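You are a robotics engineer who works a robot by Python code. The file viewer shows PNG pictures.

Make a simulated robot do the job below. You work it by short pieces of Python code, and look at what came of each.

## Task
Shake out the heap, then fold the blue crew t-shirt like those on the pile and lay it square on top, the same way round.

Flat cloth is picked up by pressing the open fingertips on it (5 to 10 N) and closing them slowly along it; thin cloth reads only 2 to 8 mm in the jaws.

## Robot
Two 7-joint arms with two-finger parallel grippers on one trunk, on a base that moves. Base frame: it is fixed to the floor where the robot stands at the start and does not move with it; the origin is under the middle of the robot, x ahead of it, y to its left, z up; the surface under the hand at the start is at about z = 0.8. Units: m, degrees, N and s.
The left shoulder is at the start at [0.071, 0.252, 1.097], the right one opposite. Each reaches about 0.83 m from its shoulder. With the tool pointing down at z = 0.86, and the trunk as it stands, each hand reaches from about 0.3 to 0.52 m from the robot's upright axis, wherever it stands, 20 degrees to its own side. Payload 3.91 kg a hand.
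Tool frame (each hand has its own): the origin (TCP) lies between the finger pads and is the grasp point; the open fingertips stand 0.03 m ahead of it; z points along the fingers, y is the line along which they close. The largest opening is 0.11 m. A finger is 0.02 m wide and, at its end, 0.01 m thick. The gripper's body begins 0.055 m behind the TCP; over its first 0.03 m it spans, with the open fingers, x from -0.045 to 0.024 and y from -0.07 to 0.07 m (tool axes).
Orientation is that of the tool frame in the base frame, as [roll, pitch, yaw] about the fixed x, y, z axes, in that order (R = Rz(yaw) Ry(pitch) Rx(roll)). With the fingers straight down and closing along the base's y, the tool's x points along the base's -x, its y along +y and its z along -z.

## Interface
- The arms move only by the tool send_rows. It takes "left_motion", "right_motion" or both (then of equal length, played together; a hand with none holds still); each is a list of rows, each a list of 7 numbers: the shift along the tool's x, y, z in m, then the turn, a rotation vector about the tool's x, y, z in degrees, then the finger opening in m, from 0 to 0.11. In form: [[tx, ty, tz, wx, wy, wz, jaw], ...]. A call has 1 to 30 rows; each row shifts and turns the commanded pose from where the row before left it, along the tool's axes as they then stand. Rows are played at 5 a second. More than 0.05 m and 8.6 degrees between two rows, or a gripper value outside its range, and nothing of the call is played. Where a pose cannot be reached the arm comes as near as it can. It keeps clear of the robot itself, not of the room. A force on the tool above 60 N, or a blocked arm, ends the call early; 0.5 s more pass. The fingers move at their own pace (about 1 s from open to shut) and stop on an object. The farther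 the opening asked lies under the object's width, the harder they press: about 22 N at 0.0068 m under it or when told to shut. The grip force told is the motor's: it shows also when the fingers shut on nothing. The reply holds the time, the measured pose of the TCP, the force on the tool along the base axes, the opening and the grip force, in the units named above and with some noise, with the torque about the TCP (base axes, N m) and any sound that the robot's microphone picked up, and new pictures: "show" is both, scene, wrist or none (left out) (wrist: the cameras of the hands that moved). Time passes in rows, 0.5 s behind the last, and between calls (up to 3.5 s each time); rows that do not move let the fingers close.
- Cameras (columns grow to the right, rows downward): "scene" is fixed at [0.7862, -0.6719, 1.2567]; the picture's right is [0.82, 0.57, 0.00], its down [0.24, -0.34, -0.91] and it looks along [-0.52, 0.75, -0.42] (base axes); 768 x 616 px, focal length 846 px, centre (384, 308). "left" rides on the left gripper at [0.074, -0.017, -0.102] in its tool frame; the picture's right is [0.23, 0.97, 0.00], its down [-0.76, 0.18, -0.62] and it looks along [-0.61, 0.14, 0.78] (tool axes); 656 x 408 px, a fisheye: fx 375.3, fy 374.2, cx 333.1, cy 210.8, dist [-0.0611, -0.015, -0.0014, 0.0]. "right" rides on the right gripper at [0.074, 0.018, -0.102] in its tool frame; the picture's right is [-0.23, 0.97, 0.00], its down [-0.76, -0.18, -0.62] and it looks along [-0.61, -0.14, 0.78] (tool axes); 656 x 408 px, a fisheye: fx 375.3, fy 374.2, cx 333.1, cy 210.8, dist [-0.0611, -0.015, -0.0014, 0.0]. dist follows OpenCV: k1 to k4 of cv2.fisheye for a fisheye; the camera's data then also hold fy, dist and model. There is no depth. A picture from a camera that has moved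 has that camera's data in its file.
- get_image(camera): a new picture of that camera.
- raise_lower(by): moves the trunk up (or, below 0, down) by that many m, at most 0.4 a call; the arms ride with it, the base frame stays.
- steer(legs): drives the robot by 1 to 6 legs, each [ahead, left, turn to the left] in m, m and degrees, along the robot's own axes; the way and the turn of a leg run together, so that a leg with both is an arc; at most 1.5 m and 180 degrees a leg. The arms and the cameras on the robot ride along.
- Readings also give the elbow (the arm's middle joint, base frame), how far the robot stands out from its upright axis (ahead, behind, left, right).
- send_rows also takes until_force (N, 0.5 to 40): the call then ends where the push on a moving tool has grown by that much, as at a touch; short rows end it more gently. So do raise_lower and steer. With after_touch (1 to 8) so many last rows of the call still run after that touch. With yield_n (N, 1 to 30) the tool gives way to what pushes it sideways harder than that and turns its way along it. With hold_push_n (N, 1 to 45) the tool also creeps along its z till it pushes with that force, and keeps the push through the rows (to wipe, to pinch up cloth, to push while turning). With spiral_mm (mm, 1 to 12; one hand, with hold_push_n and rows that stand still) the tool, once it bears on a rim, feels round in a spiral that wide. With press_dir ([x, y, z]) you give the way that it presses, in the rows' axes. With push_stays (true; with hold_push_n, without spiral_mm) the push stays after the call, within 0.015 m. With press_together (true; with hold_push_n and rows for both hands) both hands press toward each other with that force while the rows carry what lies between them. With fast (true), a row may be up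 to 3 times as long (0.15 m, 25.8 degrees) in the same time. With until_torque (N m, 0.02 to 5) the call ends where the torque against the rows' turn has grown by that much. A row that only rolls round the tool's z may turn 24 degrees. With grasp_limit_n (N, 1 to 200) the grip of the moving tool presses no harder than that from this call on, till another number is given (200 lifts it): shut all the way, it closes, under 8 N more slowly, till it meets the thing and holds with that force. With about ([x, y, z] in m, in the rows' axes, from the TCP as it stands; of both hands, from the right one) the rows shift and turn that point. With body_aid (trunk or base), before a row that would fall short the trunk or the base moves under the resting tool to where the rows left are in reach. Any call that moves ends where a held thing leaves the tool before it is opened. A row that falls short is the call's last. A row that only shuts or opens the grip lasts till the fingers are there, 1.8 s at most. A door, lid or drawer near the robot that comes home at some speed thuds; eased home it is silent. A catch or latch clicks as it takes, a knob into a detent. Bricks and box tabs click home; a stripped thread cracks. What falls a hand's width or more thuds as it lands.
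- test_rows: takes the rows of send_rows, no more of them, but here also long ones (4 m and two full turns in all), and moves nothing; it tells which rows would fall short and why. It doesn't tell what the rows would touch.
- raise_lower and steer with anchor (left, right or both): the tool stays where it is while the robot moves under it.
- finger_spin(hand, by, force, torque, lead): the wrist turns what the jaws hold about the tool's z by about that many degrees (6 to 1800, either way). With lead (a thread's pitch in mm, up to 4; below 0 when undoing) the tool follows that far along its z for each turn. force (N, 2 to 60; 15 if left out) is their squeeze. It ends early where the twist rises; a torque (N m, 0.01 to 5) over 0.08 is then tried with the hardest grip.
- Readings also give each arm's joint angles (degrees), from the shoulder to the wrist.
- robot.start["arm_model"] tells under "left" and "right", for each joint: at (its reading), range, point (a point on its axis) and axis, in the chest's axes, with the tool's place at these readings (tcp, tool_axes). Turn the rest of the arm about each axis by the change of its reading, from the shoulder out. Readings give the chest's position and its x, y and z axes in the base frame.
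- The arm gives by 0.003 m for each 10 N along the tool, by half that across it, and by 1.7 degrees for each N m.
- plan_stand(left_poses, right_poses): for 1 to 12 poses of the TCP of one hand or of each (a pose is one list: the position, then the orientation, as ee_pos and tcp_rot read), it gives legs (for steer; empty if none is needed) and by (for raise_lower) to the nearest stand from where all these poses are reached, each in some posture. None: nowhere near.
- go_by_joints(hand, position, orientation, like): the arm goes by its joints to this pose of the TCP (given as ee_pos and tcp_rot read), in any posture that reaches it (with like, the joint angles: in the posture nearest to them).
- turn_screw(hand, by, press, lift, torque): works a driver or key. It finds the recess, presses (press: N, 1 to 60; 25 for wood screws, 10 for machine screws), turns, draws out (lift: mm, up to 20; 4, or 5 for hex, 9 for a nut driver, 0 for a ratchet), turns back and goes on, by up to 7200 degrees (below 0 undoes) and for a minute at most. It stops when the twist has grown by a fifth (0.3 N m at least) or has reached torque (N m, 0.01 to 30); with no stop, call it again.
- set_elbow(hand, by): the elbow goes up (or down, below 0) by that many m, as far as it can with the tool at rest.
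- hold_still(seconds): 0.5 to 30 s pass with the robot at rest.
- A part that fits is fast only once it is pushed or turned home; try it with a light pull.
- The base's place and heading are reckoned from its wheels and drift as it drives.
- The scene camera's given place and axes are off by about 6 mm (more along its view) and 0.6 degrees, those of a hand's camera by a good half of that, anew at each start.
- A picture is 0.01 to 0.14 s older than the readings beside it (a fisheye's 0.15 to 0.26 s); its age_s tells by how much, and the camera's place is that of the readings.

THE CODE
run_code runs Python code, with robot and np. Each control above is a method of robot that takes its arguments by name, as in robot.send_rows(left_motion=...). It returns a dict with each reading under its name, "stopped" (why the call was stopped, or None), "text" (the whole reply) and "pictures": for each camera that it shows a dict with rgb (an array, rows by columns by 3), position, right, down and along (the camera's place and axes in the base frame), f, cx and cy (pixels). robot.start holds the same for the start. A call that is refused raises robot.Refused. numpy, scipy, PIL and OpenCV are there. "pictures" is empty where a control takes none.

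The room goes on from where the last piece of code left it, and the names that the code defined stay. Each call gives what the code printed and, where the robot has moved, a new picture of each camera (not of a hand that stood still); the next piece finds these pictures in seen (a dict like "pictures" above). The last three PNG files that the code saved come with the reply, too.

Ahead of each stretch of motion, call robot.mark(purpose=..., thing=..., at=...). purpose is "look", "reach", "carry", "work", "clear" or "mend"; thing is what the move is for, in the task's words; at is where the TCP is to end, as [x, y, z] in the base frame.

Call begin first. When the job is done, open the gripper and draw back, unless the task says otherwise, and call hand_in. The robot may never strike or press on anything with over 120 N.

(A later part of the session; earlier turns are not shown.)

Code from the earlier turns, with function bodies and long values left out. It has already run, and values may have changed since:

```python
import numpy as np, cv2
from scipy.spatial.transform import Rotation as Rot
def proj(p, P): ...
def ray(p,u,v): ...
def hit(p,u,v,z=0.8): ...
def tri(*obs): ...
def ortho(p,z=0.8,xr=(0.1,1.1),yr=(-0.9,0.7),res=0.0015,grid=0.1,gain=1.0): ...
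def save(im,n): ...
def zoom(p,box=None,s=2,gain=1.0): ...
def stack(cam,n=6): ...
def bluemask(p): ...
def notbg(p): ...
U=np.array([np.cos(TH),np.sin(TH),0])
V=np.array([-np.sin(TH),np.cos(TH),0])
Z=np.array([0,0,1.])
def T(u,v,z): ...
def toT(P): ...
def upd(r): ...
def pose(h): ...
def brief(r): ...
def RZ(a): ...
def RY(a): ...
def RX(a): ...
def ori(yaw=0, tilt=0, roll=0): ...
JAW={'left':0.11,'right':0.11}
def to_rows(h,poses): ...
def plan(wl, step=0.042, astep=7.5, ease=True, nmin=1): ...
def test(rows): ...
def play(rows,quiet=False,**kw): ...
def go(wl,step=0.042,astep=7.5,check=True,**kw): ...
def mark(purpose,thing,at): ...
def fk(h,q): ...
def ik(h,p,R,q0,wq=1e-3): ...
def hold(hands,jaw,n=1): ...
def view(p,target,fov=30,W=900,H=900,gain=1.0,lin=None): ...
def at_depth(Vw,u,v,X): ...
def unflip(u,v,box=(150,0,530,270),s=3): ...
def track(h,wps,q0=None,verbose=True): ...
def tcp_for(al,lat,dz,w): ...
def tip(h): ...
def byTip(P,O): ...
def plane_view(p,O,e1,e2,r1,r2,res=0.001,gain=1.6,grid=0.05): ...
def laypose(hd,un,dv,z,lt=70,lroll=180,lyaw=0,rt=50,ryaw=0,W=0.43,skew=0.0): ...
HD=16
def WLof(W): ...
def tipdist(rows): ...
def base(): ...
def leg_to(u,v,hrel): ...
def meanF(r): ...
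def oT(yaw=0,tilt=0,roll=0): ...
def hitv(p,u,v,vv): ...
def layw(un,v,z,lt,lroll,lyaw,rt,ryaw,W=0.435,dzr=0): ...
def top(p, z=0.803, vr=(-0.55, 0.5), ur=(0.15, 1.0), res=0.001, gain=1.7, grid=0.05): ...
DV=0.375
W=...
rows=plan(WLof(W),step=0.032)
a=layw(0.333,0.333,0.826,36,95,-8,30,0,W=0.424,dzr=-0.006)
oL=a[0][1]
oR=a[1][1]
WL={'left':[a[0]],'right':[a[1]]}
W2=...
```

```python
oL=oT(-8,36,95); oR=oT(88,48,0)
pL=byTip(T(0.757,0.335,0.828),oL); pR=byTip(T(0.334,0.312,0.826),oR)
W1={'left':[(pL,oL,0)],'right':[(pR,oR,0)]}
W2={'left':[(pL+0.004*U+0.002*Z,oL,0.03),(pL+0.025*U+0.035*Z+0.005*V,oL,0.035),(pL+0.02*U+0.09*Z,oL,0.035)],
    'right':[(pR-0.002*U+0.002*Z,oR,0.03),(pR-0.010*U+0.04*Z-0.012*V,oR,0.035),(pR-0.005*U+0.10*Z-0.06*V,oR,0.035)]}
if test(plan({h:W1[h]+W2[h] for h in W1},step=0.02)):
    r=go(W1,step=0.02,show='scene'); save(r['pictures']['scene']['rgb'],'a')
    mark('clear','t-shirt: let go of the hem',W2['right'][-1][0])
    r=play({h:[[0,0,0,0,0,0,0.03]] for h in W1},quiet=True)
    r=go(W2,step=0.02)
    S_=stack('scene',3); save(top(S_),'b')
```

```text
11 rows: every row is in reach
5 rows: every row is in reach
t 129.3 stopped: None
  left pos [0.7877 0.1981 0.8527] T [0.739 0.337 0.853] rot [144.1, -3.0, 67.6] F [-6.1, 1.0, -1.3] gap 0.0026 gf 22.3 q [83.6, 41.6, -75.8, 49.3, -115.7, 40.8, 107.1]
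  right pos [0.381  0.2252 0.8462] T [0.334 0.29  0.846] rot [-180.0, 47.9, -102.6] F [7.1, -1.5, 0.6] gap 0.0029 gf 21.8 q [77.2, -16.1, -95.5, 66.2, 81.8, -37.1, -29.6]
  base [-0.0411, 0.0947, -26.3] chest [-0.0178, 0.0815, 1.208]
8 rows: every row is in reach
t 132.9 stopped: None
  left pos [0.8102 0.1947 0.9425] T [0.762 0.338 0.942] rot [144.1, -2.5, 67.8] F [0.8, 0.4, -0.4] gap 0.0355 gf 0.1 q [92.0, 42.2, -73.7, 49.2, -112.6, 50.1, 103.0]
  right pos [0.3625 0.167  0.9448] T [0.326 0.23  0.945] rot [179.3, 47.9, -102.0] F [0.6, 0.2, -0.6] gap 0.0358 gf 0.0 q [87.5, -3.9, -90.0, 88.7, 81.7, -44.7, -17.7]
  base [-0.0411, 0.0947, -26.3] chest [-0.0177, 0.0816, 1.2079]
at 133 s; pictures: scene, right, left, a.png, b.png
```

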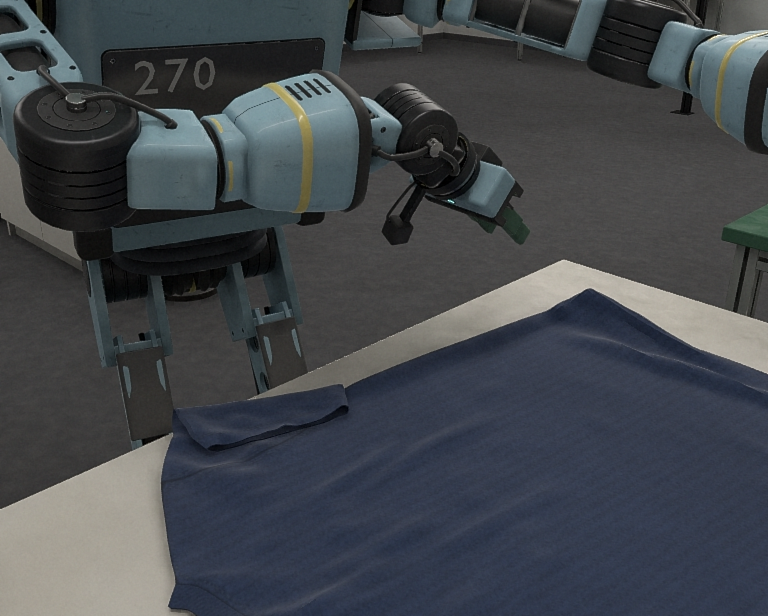

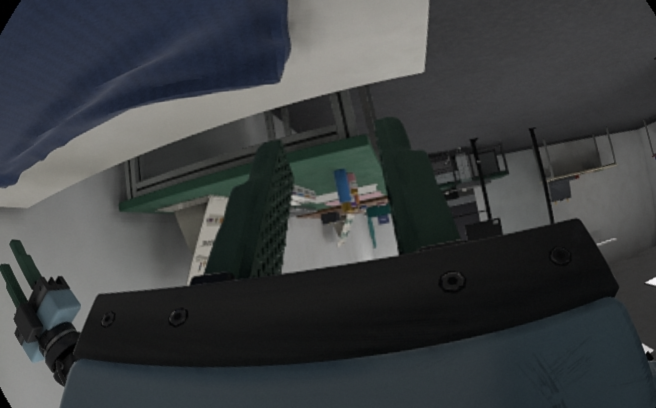

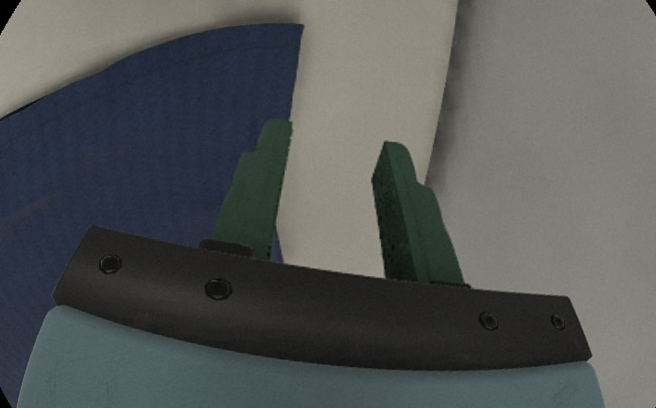

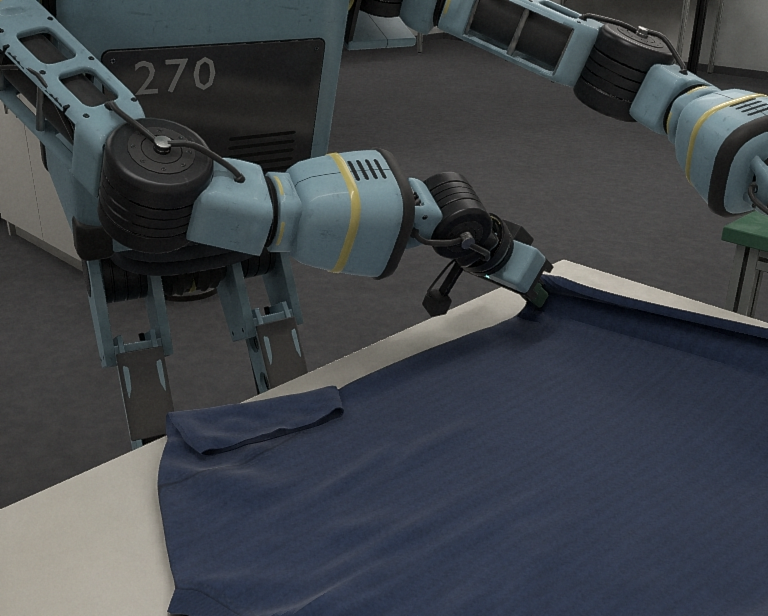

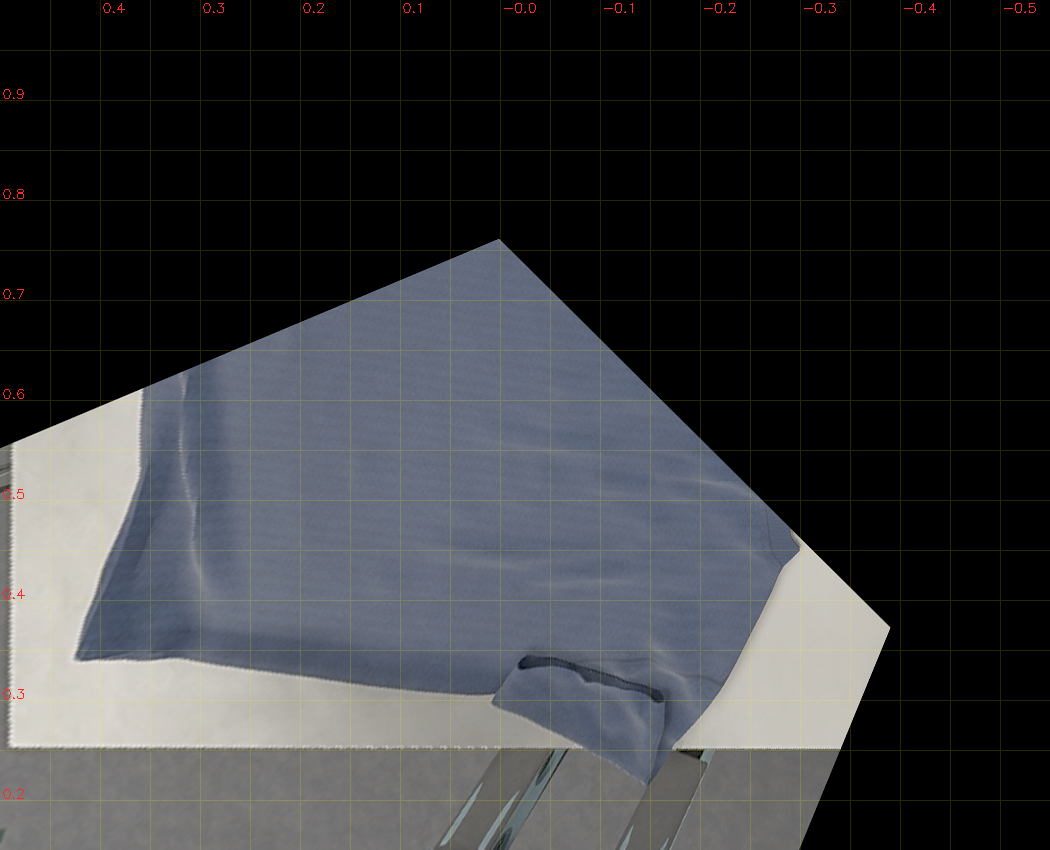

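```python
b,hd=base()
def loc(x,y,z): b,hd=base(); return b+RZ(hd).apply([x,y,z])
WL={'left':[(loc(0.50,0.33,1.13),ori(hd-90,0,0),0.05)],'right':[(loc(0.42,0.1,1.05),ori(hd+98,25,0),0.045),(loc(0.50,-0.36,1.13),ori(hd+90,0,0),0.05)]}
WL['left']=[(loc(0.64,0.45,1.02),ori(hd+5,22,97),0.045)]+WL['left']
mark('reach','near side of the t-shirt',T(0.32,-0.18,0.83))
r=go(WL)
r=upd(robot.steer(legs=[leg_to(-0.04,0.04,0)])); print(r['text'])
L=stack('left',6); R=stack('right',6); SC=stack('scene',6)
save(top(L),'a'); save(top(R),'b'); save(top(SC),'c')
```

```text
18 rows: every row is in reach
t 137.2 stopped: None
  left pos [0.5544 0.1695 1.1309] T [0.515 0.267 1.131] rot [-180.0, 0.2, 63.8] F [-0.2, -0.1, 0.1] gap 0.0483 gf 0.1 q [115.3, 54.3, -77.9, 94.8, -84.8, 106.4, 131.7]
  right pos [ 0.2451 -0.4501  1.1283] T [ 0.322 -0.398  1.128] rot [-179.7, 0.3, -116.6] F [0.4, -0.2, -0.2] gap 0.0509 gf 0.0 q [121.1, 58.2, -86.3, 94.4, 97.5, -102.8, -52.3]
  base [-0.0411, 0.0947, -26.3] chest [-0.018, 0.0816, 1.2084]
t: 138.9
left_ee_pos: [0.5205, 0.2806, 1.1306]
left_tcp_rot: [-180.0, 0.2, 79.6]
left_force: [-0.2, 0.0, 0.2]
left_torque: [-0.01, -0.03, 0.0]
left_finger_gap: 0.0483
left_grasp_force: 0.1
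left_joint angles: [115.2, 54.3, -77.9, 94.8, -84.8, 106.4, 131.7]
left_elbow: [0.316, 0.495, 1.2301]
right_ee_pos: [0.3915, -0.3999, 1.1283]
right_tcp_rot: [-179.7, 0.3, -100.8]
right_force: [0.4, 0.0, 0.0]
right_torque: [-0.02, 0.06, -0.01]
right_finger_gap: 0.0509
right_grasp_force: 0.1
right_joint angles: [121.1, 58.1, -86.3, 94.4, 97.5, -102.8, -52.3]
right_elbow: [0.111, -0.5089, 1.2451]
trunk travel left (down, up): [-0.458, 0.056]
robot x, y, heading: [-0.0298, 0.0445, -10.6]
stands out: [0.55, 0.28, 0.58, 0.59]
chest position: [-0.0068, 0.0403, 1.2082]
chest axes: [[0.9281, -0.171, -0.3306], [0.1813, 0.9834, 0.0002], [0.3251, -0.0602, 0.9438]]
at 139 s; pictures: scene, right, left, a.png, b.png, c.png
```

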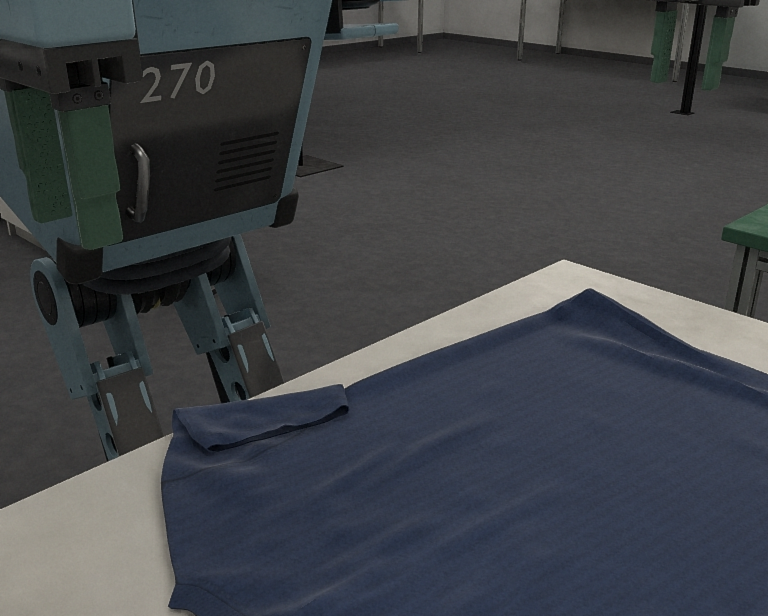

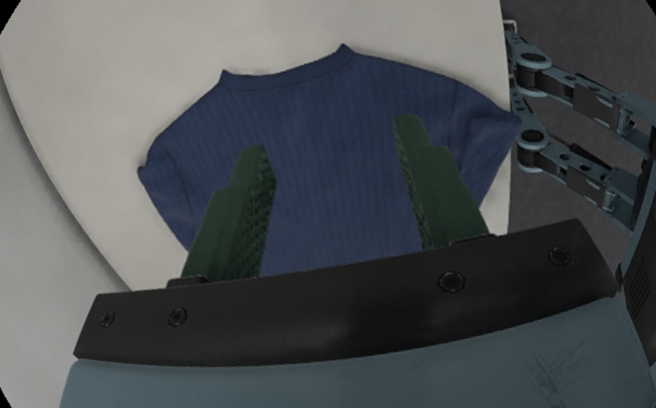

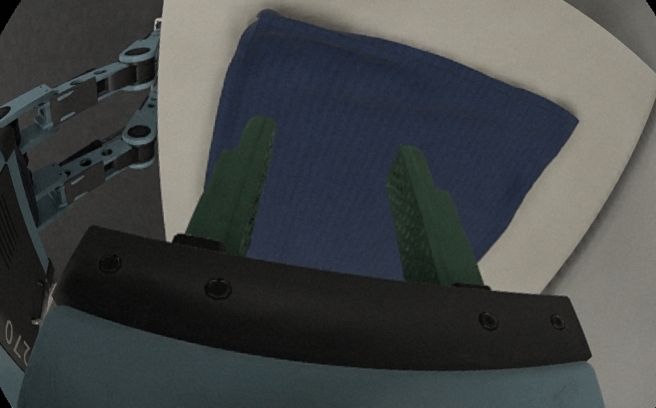

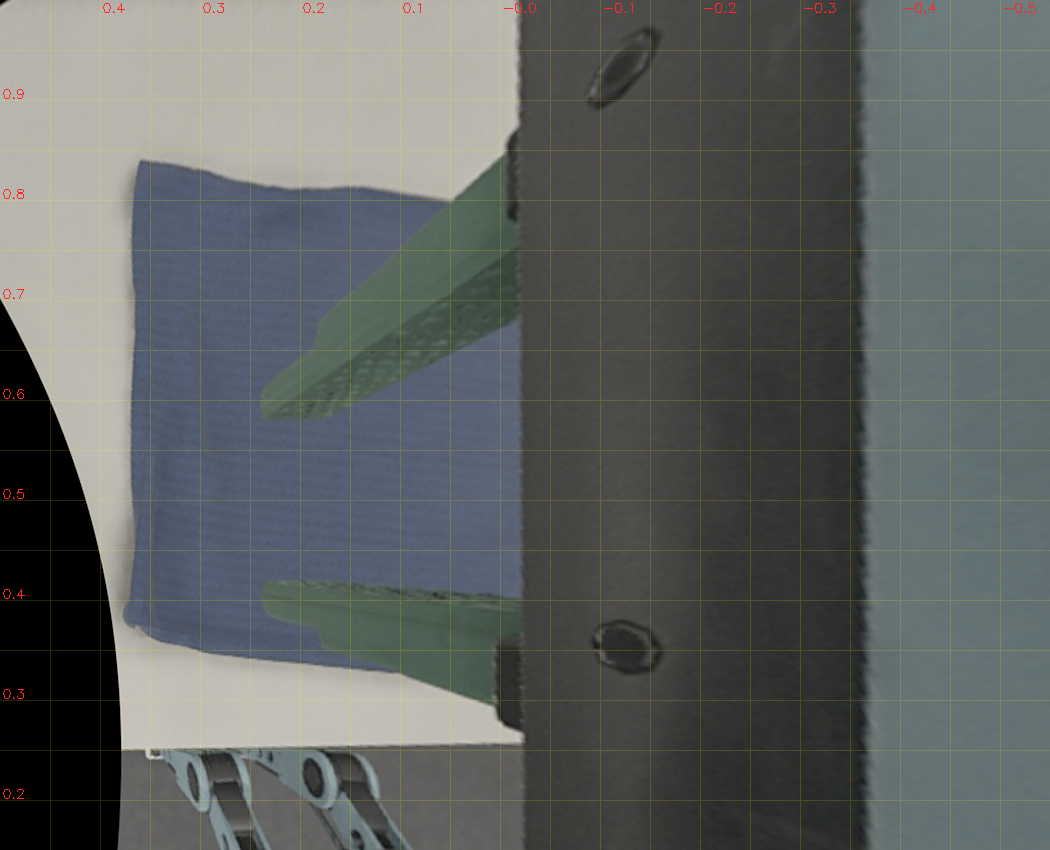

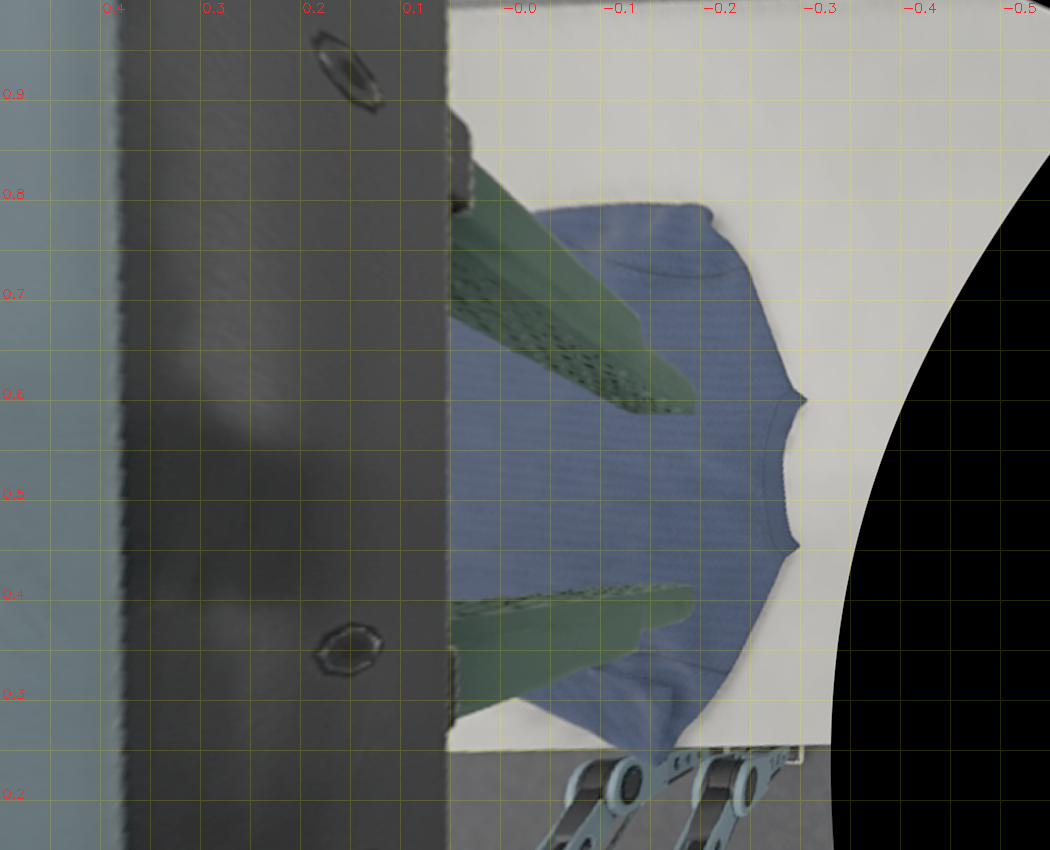

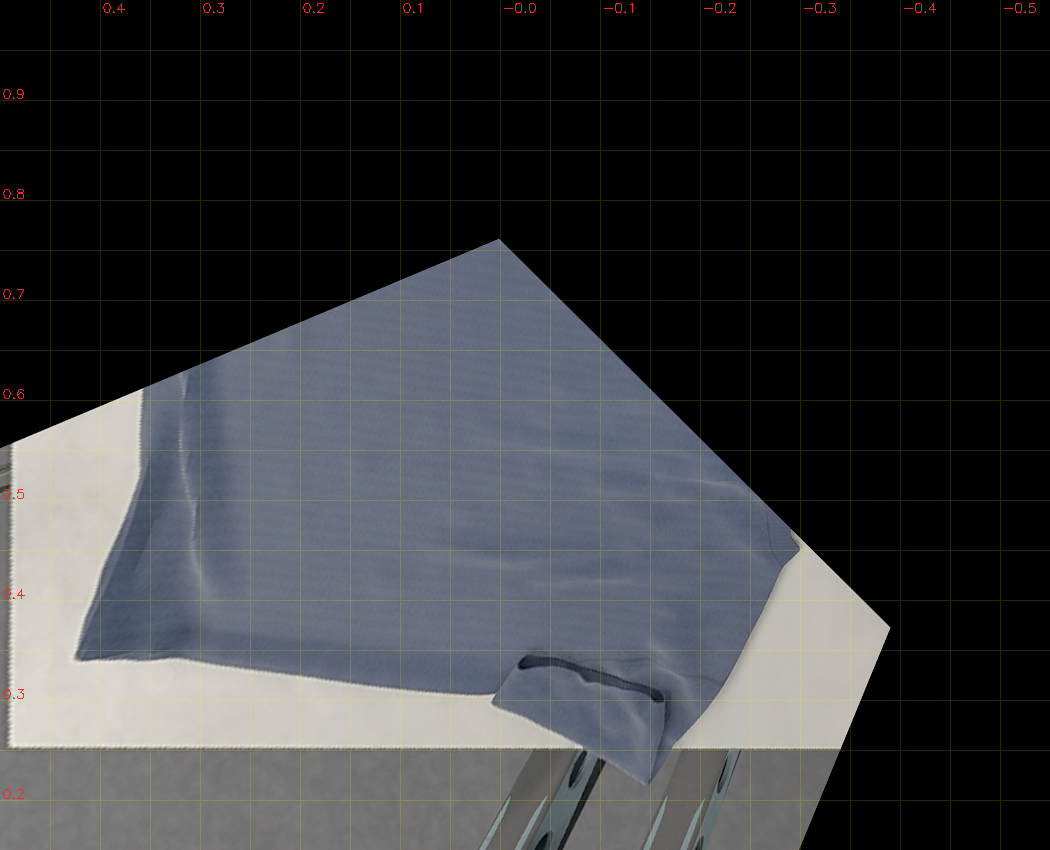

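```python
Lo,Ro,SCo=L,R,SC
def triT(*o): X,e=tri(*o); return np.round(toT(X),3),e
print('base',toT(base()[0]))
print('right knee',triT((R,533,62),(L,140,130)))
print('left knee',triT((R,532,137),(L,138,52)))
print('hem near corner',triT((L,267,10),(SC,589,289)))
print('apex near sleeve',triT((R,521,120),(SC,174,409)))
print('collar near tip',triT((R,345,44),(SC,168,606)))
print('chest right bumper', [np.round(toT(SC['position']+ray(SC,80,280)*t),3) for t in (0.95,1.0,1.05,1.1)])
save(np.hstack([zoom(L,(0,0,220,400),2.5,1.8),zoom(R,(436,0,656,400),2.5,1.8)]),'a')
save(zoom(SC,(140,360,380,500),4.5,1.9),'b')
save(zoom(SC,(480,260,768,420),4,1.9),'c')
```

```text
base [-0.0373  0.0384  0.    ]
right knee (array([-0.015, -0.082,  0.351]), [0.0088, 0.0088])
left knee (array([-0.021,  0.158,  0.345]), [0.0029, 0.0029])
hem near corner (array([0.379, 0.375, 0.825]), [0.0083, 0.0083])
apex near sleeve (array([ 0.244, -0.166,  0.822]), [0.0029, 0.0029])
collar near tip (array([ 0.451, -0.299,  0.804]), [0.0008, 0.0008])
chest right bumper [array([ 0.083, -0.165,  0.912]), array([ 0.04 , -0.147,  0.894]), array([-0.002, -0.128,  0.876]), array([-0.045, -0.109,  0.858])]
at 139 s; pictures: a.png, b.png, c.png
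```

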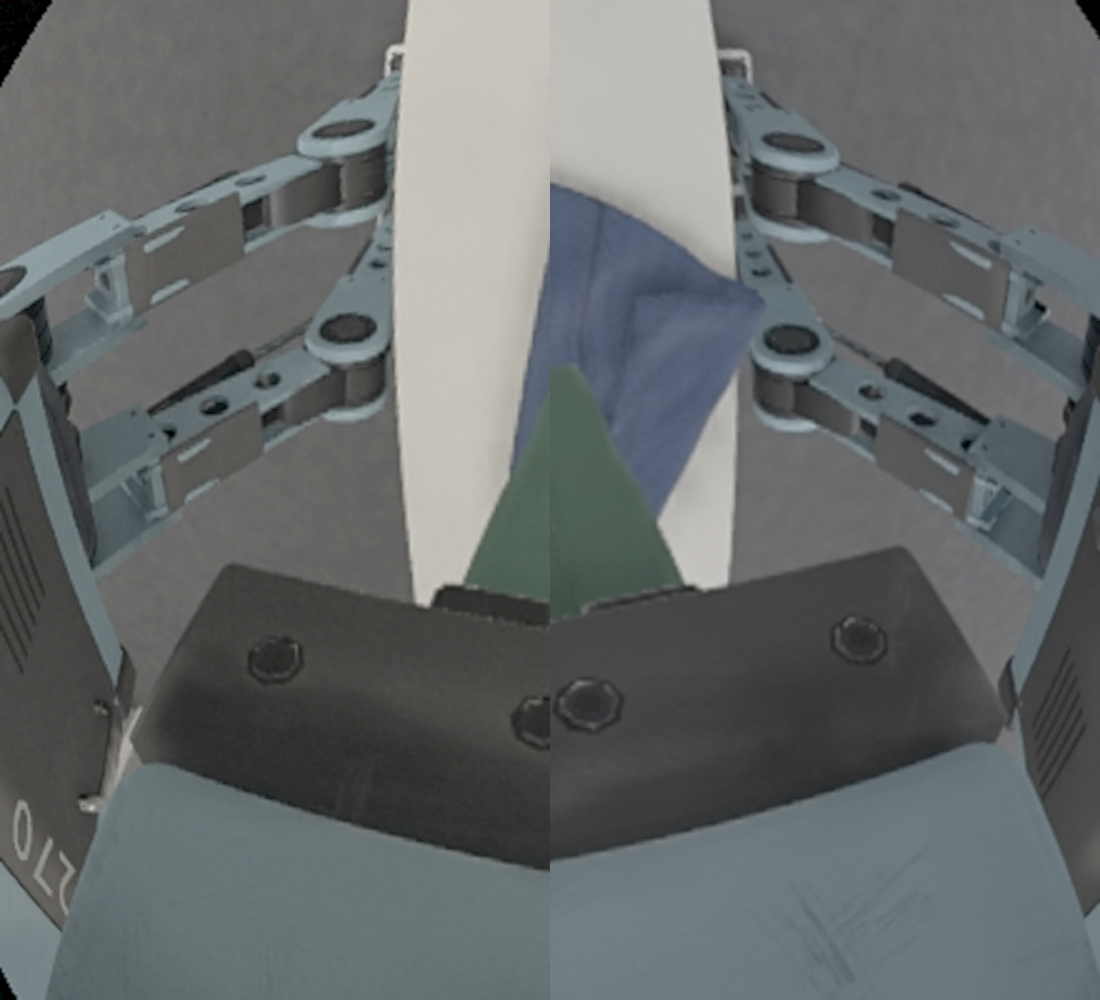

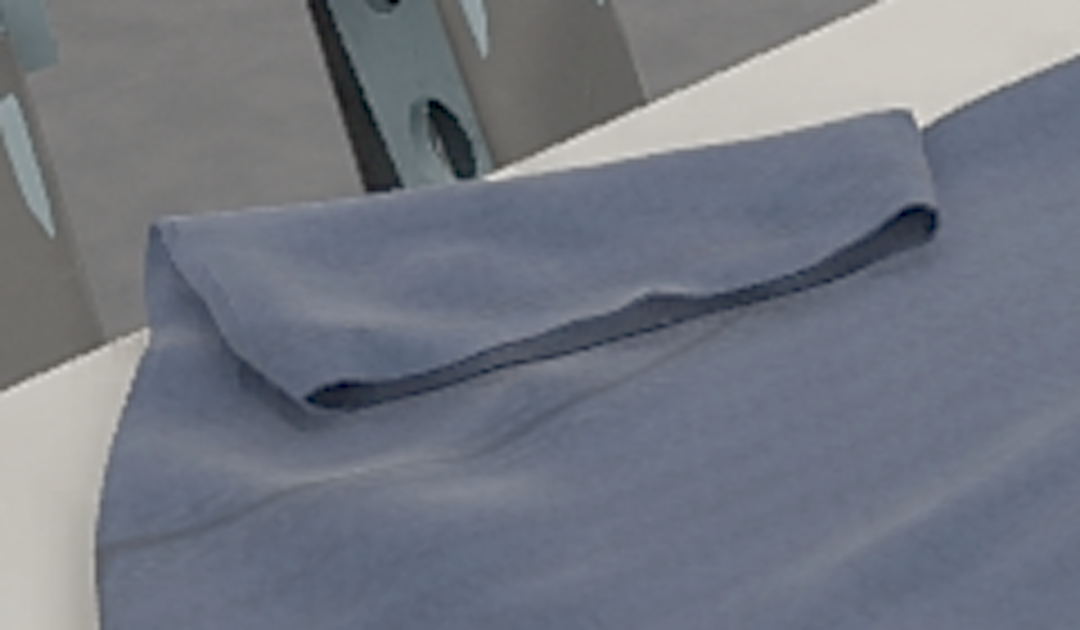

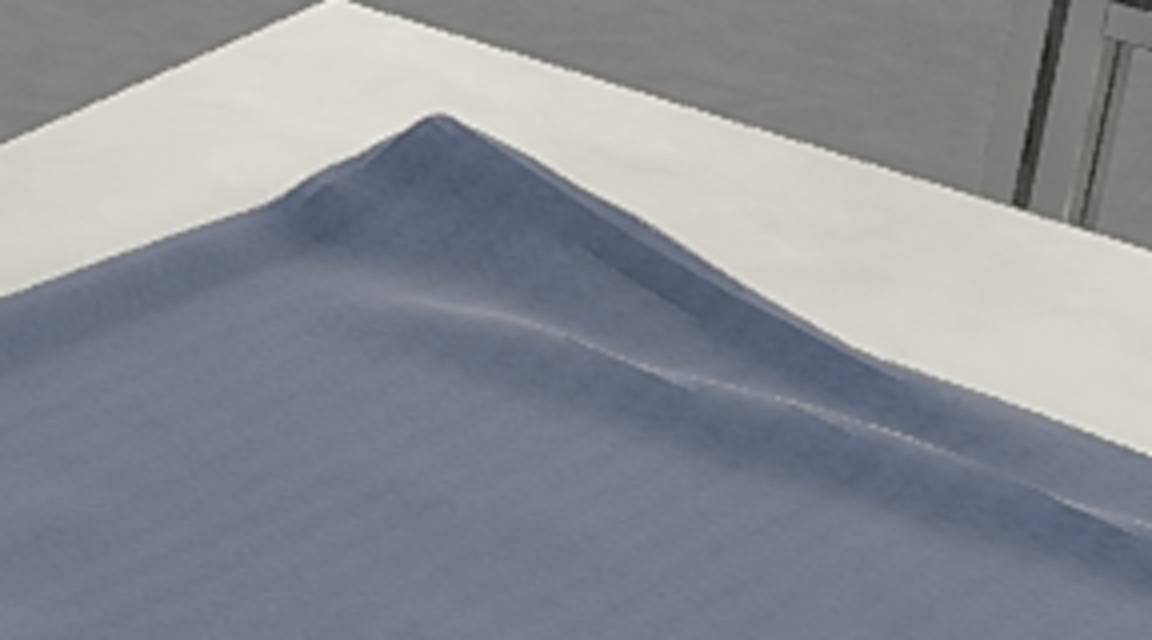

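```python
oLf=oT(-96,0,0); oRf=oT(90-18,0,0)
WL={'left':[(T(0.375,0.352,0.915),oLf,0.055)],'right':[(T(0.258,-0.145,0.915),oRf,0.055)]}
r=go(WL)
L=stack('left',6); R=stack('right',6)
save(top(L,z=0.812,vr=(0.15,0.45),ur=(0.25,0.55),res=0.0004,gain=1.9),'a'); save(top(R,z=0.812,vr=(-0.25,0.05),ur=(0.15,0.45),res=0.0004,gain=1.9),'b')
```

```text
10 rows: every row is in reach
t 141.2 stopped: None
  left pos [0.4316 0.2789 0.9148] T [0.374 0.352 0.915] rot [-179.9, 0.1, 73.7] F [0.2, 0.0, 0.0] gap 0.0544 gf 0.1 q [92.4, 64.3, -87.7, 116.6, -102.1, 81.8, 137.1]
  right pos [ 0.227  -0.1886  0.9146] T [ 0.257 -0.145  0.915] rot [-179.8, -0.2, -118.4] F [0.5, 0.4, -0.1] gap 0.0538 gf 0.0 q [96.9, 49.8, -99.6, 139.3, 70.2, -84.1, 19.2]
  base [-0.0298, 0.0443, -10.6] chest [-0.0074, 0.0404, 1.2092]
at 141 s; pictures: scene, right, left, a.png, b.png
```

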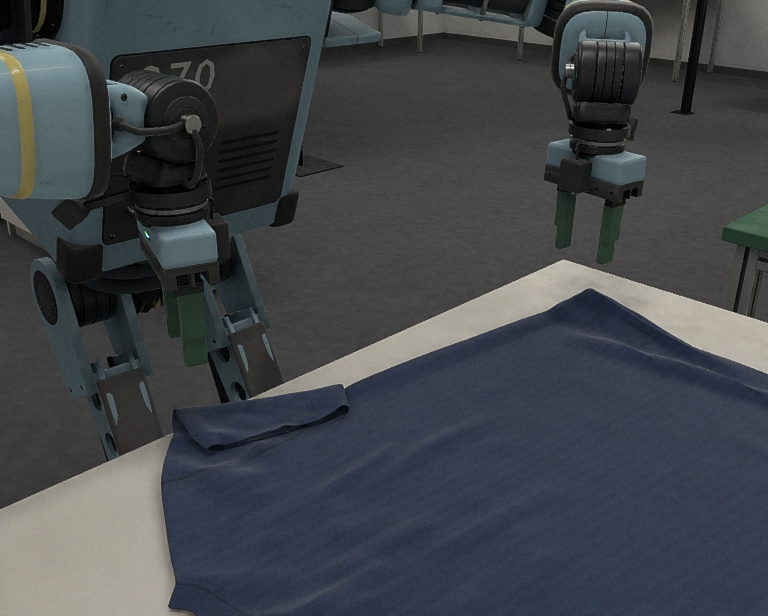

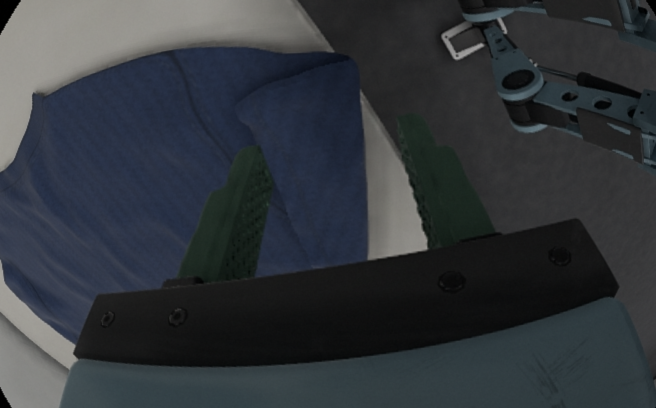

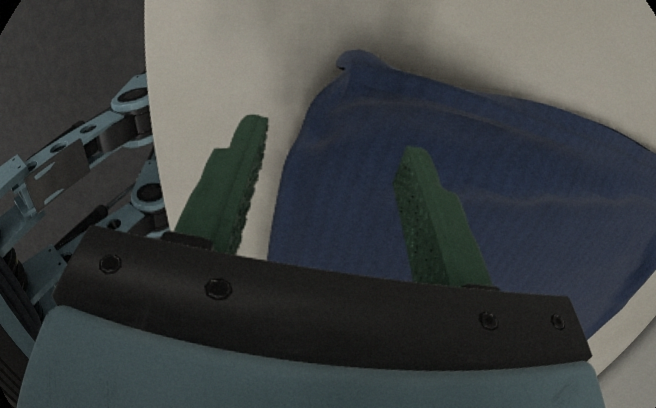

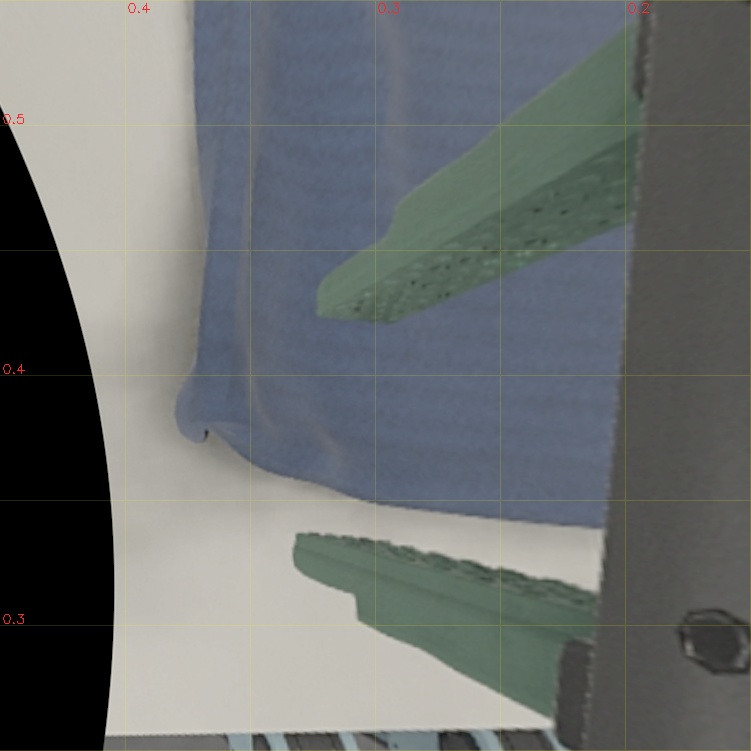

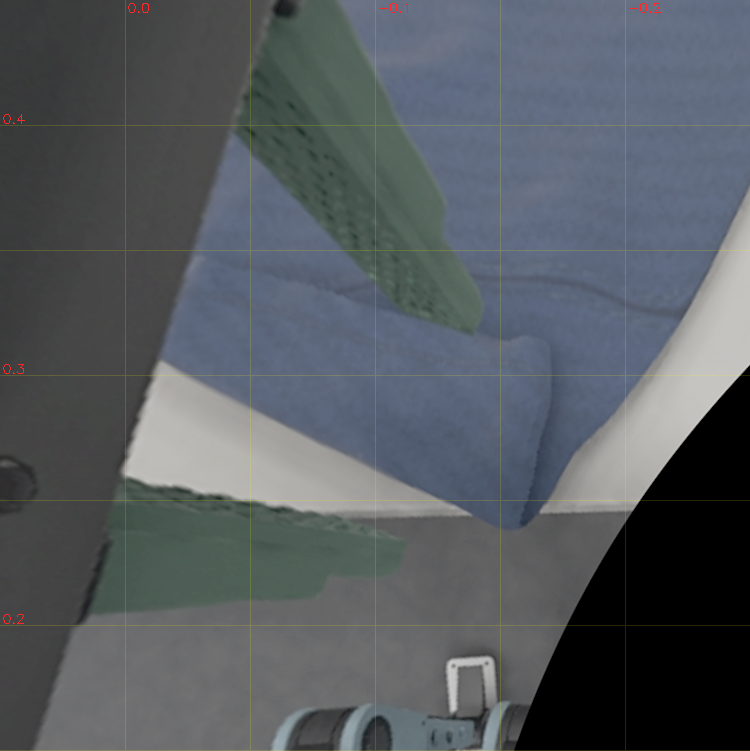

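```python
oRf=oT(68,0,0)
gL=T(0.366,0.348,0); gR=T(0.255,-0.133,0)
mark('reach','near side of the t-shirt',gR+Z*0.83)
r=go({'left':[(gL+Z*0.845,oLf,0.055)],'right':[(gR+Z*0.847,oRf,0.055)]},step=0.03,quiet=True)
def down(hands,d,n,jaw=None): return {h:[[0,0,d/n,0,0,0,JAW[h] if jaw is None else jaw]]*n for h in hands}
r=play(down(('left','right'),0.024,8),until_force=3); print(r['text'][-300:])
```

```text
4 rows: every row is in reach
t 144.1 stopped: stopped in row 6 (left hand): the force on the tool changed by as much as was asked; the commanded pose now lies on the row's line, as far along as the tool got
  left pos [0.4236 0.2762 0.8355] T [0.367 0.348 0.836] rot [179.8, 0.0, 73.6] F [0.2, 0.2, 2.1] gap 0.0544 gf 0.2 q [85.4, 61.4, -92.6, 112.4, -110.4, 72.9, 138.5]
  right pos [ 0.2268 -0.1773  0.8371] T [ 0.255 -0.133  0.837] rot [179.9, 0.3, -122.1] F [0.2, 0.0, -0.3] gap 0.0538 gf 0.1 q [88.3, 46.0, -105.4, 132.1, 58.1, -78.1, 23.2]
  base [-0.0298, 0.0443, -10.6] chest [-0.007, 0.0406, 1.2086]
0.55]
chest position: [-0.007, 0.0406, 1.2086]
chest axes: [[0.9285, -0.1708, -0.3298], [0.181, 0.9835, 0.0001], [0.3243, -0.0598, 0.9441]]
stopped in row 6 (left hand): the force on the tool changed by as much as was asked; the commanded pose now lies on the row's line, as far along as the tool got
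at 144 s; pictures: scene, right, left
```

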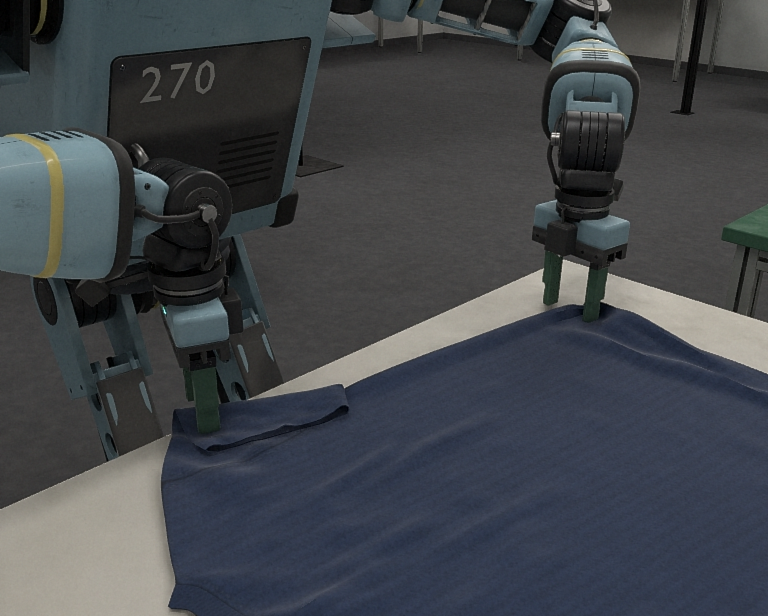

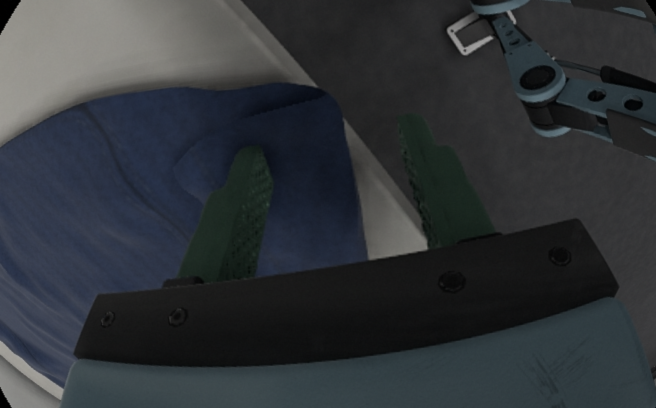

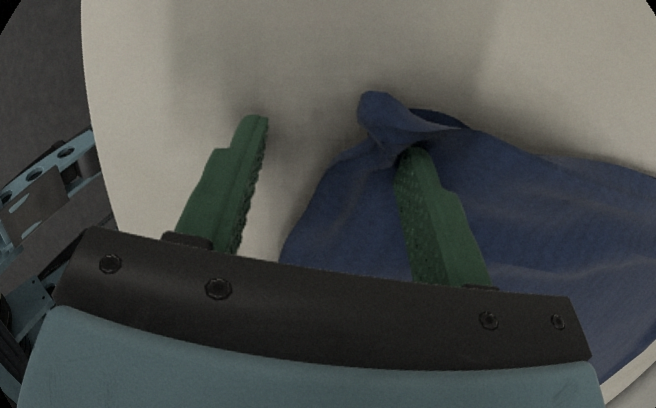

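```python
js=[0.055]*5+[0.046,0.037,0.028,0.019,0.012,0.0,0.0]
rows={h:[[0,0,0,0,0,0,j] for j in js] for h in('left','right')}
r=play(rows,hold_push_n=6); print(r['text'][-400:])
```

```text
t 152.3 stopped: None
  left pos [0.4238 0.2757 0.8345] T [0.367 0.348 0.834] rot [179.4, -0.1, 73.4] F [-0.4, 0.7, 7.2] gap 0.0032 gf 5.8 q [84.9, 61.4, -92.2, 112.5, -111.0, 72.7, 138.5]
  right pos [ 0.2268 -0.1765  0.8327] T [ 0.255 -0.133  0.833] rot [180.0, 0.3, -122.4] F [-1.0, 0.4, 5.0] gap 0.0035 gf 21.5 q [87.5, 45.7, -105.3, 131.5, 57.5, -78.0, 23.4]
  base [-0.0298, 0.0443, -10.6] chest [-0.0077, 0.0404, 1.2084]
1, 1.101]
left joints allow a turn about the tool's z of: [310.0, -30.0]
right joints allow a turn about the tool's z of: [180.0, -210.0]
trunk travel left (down, up): [-0.458, 0.056]
robot x, y, heading: [-0.0298, 0.0443, -10.6]
stands out: [0.46, 0.28, 0.6, 0.54]
chest position: [-0.0077, 0.0404, 1.2084]
chest axes: [[0.9286, -0.1709, -0.3294], [0.181, 0.9835, 0.0001], [0.3239, -0.0597, 0.9442]]
at 152 s; pictures: scene, right, left
```

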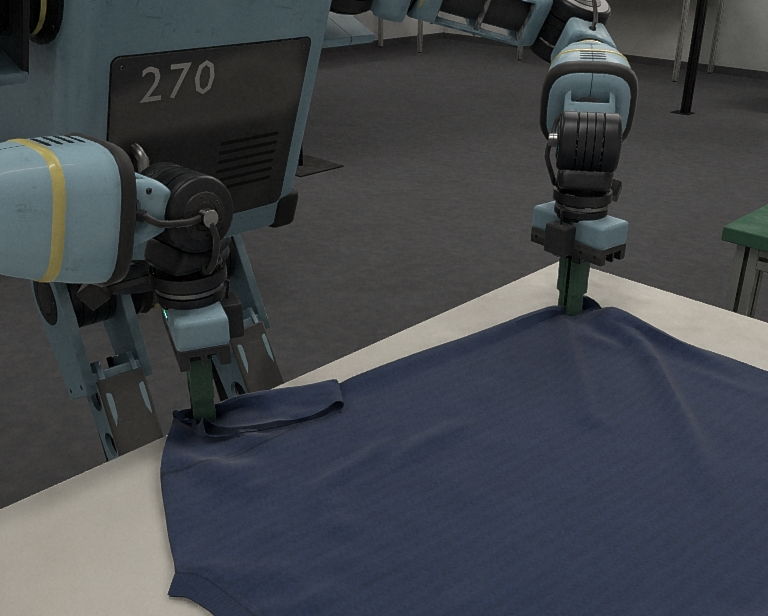

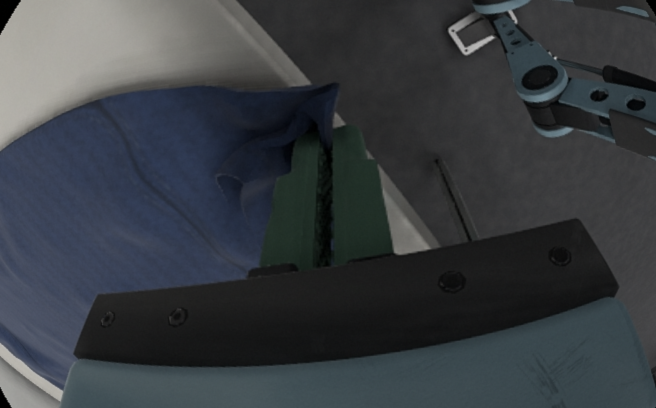

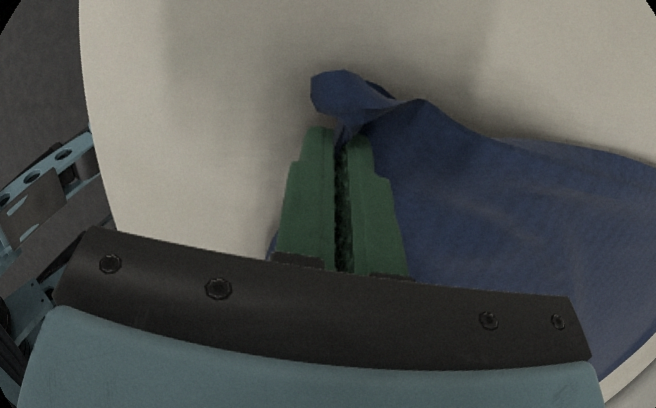

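```python
mark('work','t-shirt: fold the near side onto the back',T(0.52,-0.135,0.85))
r=go({'left':[(T(0.35,0.352,0.852),oT(-94),0),(T(0.312,0.356,0.858),oT(-91),0)],'right':[(T(0.253,-0.135,0.85),oRf,0),(T(0.25,-0.138,0.858),oRf,0)]},step=0.015)
SC=stack('scene',3); save(top(SC),'a')
```

```text
6 rows: every row is in reach
t 154.0 stopped: None
  left pos [0.3713 0.2942 0.8565] T [0.312 0.356 0.856] rot [-179.5, 0.3, 78.5] F [0.3, -0.5, 0.1] gap 0.0032 gf 4.8 q [83.6, 69.5, -91.2, 124.5, -111.7, 74.7, 146.8]
  right pos [ 0.2218 -0.1813  0.8555] T [ 0.251 -0.138  0.856] rot [179.7, -0.2, -122.5] F [0.5, 0.0, -0.4] gap 0.0035 gf 22.0 q [89.6, 47.4, -103.7, 134.8, 60.6, -80.4, 23.6]
  base [-0.0298, 0.0443, -10.6] chest [-0.0068, 0.0404, 1.2085]
at 154 s; pictures: scene, right, left, a.png
```

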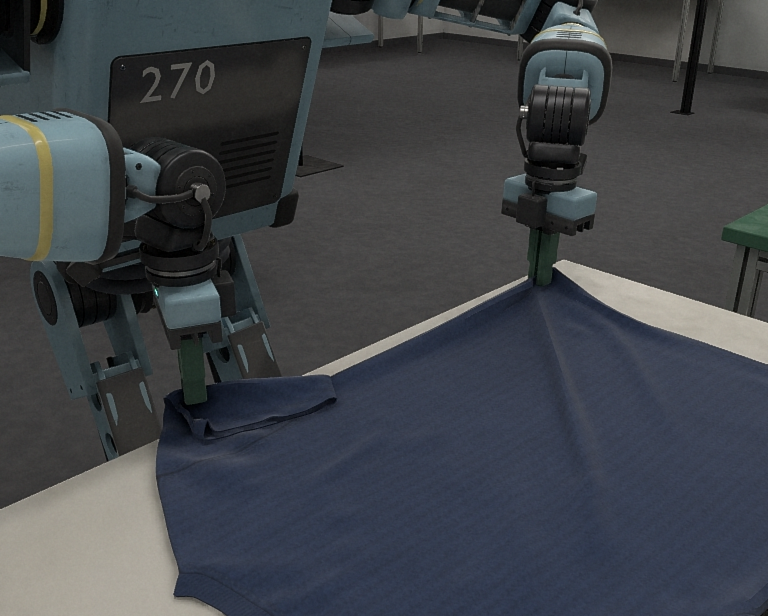

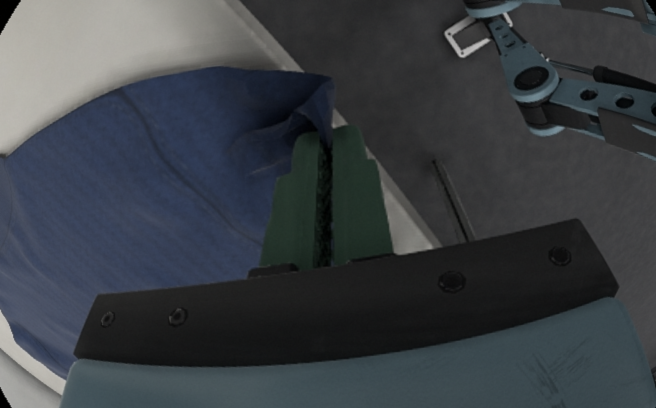

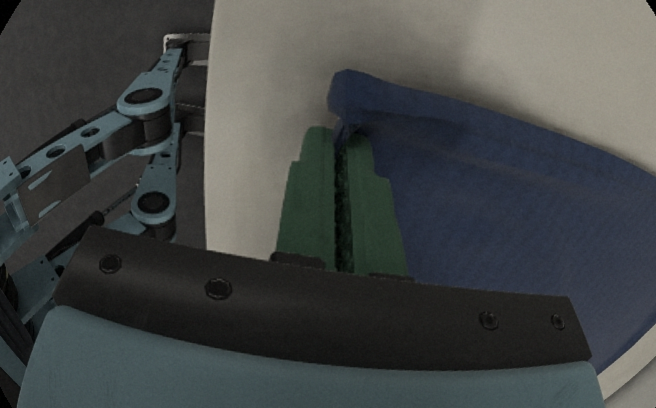

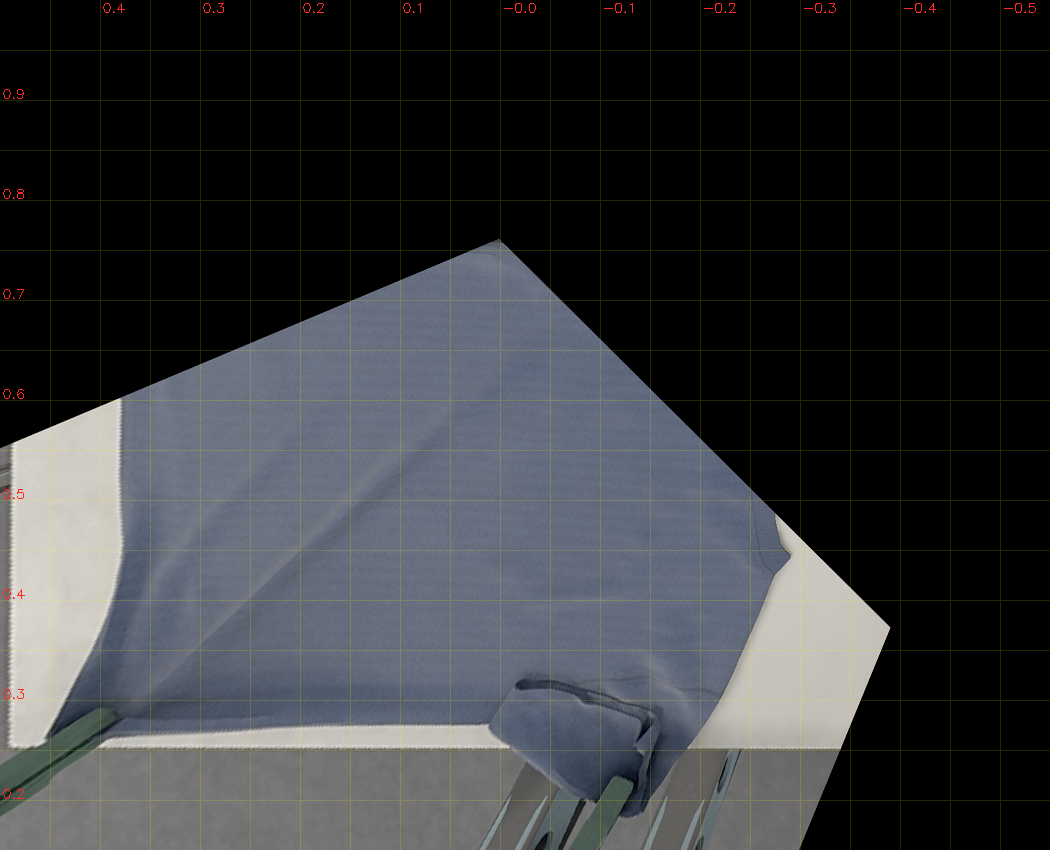

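```python
def lean(o,phi): return Rot.from_rotvec(V*np.radians(phi))*o
def wp(u,v,z,o,j=0): return (byTip(T(u,v,z),o),o,j)
Rw=[wp(u,-0.139,z,lean(oT(y),ph)) for u,z,y,ph in[(0.275,0.86,70,0),(0.33,0.893,76,5),(0.39,0.903,84,14),(0.46,0.876,92,26),(0.506,0.83,96,35)]]
Lw=[wp(u,0.357,z,lean(oT(-91),ph)) for u,z,ph in[(0.33,0.848,0),(0.365,0.868,5),(0.405,0.875,14),(0.45,0.858,26),(0.481,0.823,35)]]
r=go({'left':Lw,'right':Rw},step=0.02,astep=5)
SC=stack('scene',3); save(top(SC,z=0.808),'a')
```

```text
18 rows: right hand would fall short: row 17, 18 (row 17: the arm is stretched; short by 0.007 m and 1.0 degrees; the last pose is in reach with the trunk moved by -0.15 m; with body_aid the robot looks for a place from which the rows are in reach)
Traceback (most recent call last):
  File "code53", line 6, in <module>
    r=go({'left':Lw,'right':Rw},step=0.02,astep=5)
  File "code6", line 63, in go
    if check and not test(rows): raise RuntimeError('not in reach')
                                 ^^^^^^^^^^^^^^^^^^^^^^^^^^^^^^^^^^
RuntimeError: not in reach
at 154 s; pictures: scene
```

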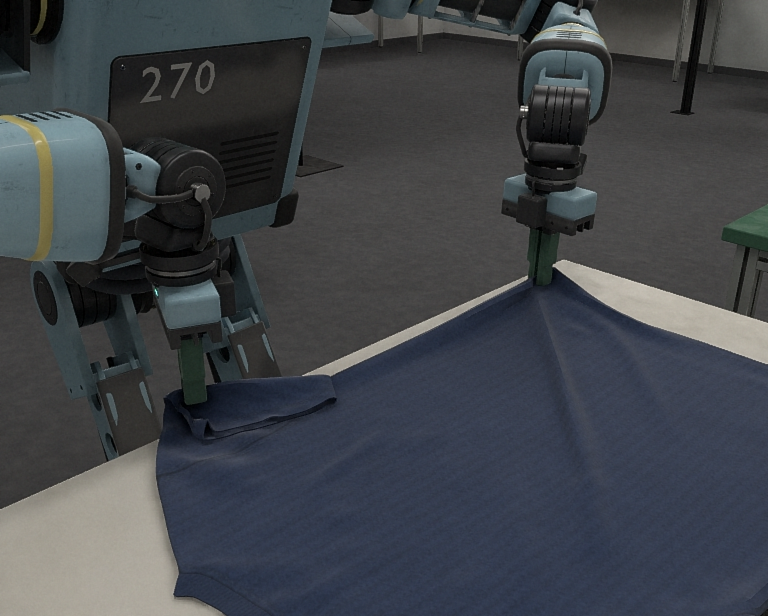

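```python
Rw=[wp(u,-0.139,z,lean(oT(y),ph)) for u,z,y,ph in[(0.275,0.86,70,0),(0.33,0.893,76,4),(0.39,0.903,84,10),(0.46,0.876,92,17),(0.506,0.83,96,22)]]
Lw=[wp(u,0.357,z,lean(oT(-91),ph)) for u,z,ph in[(0.33,0.848,0),(0.365,0.868,5),(0.405,0.875,13),(0.45,0.858,23),(0.481,0.823,30)]]
r=go({'left':Lw,'right':Rw},step=0.02,astep=5)
SC=stack('scene',3); save(top(SC,z=0.808),'a')
```

```text
18 rows: every row is in reach
t 158.0 stopped: None
  left pos [0.5516 0.2615 0.8485] T [0.495 0.357 0.848] rot [-150.0, 0.2, 78.7] F [-0.5, -0.3, 0.4] gap 0.0029 gf 6.0 q [91.4, 26.6, -89.6, 42.7, -87.1, 101.9, 105.5]
  right pos [ 0.4835 -0.2296  0.8577] T [ 0.517 -0.139  0.858] rot [158.2, 2.3, -94.8] F [0.2, 0.1, 0.0] gap 0.0035 gf 22.2 q [95.1, 15.4, -94.7, 46.9, 97.3, -93.2, -64.6]
  base [-0.0298, 0.0444, -10.6] chest [-0.0066, 0.0403, 1.2081]
at 158 s; pictures: scene, right, left, a.png
```

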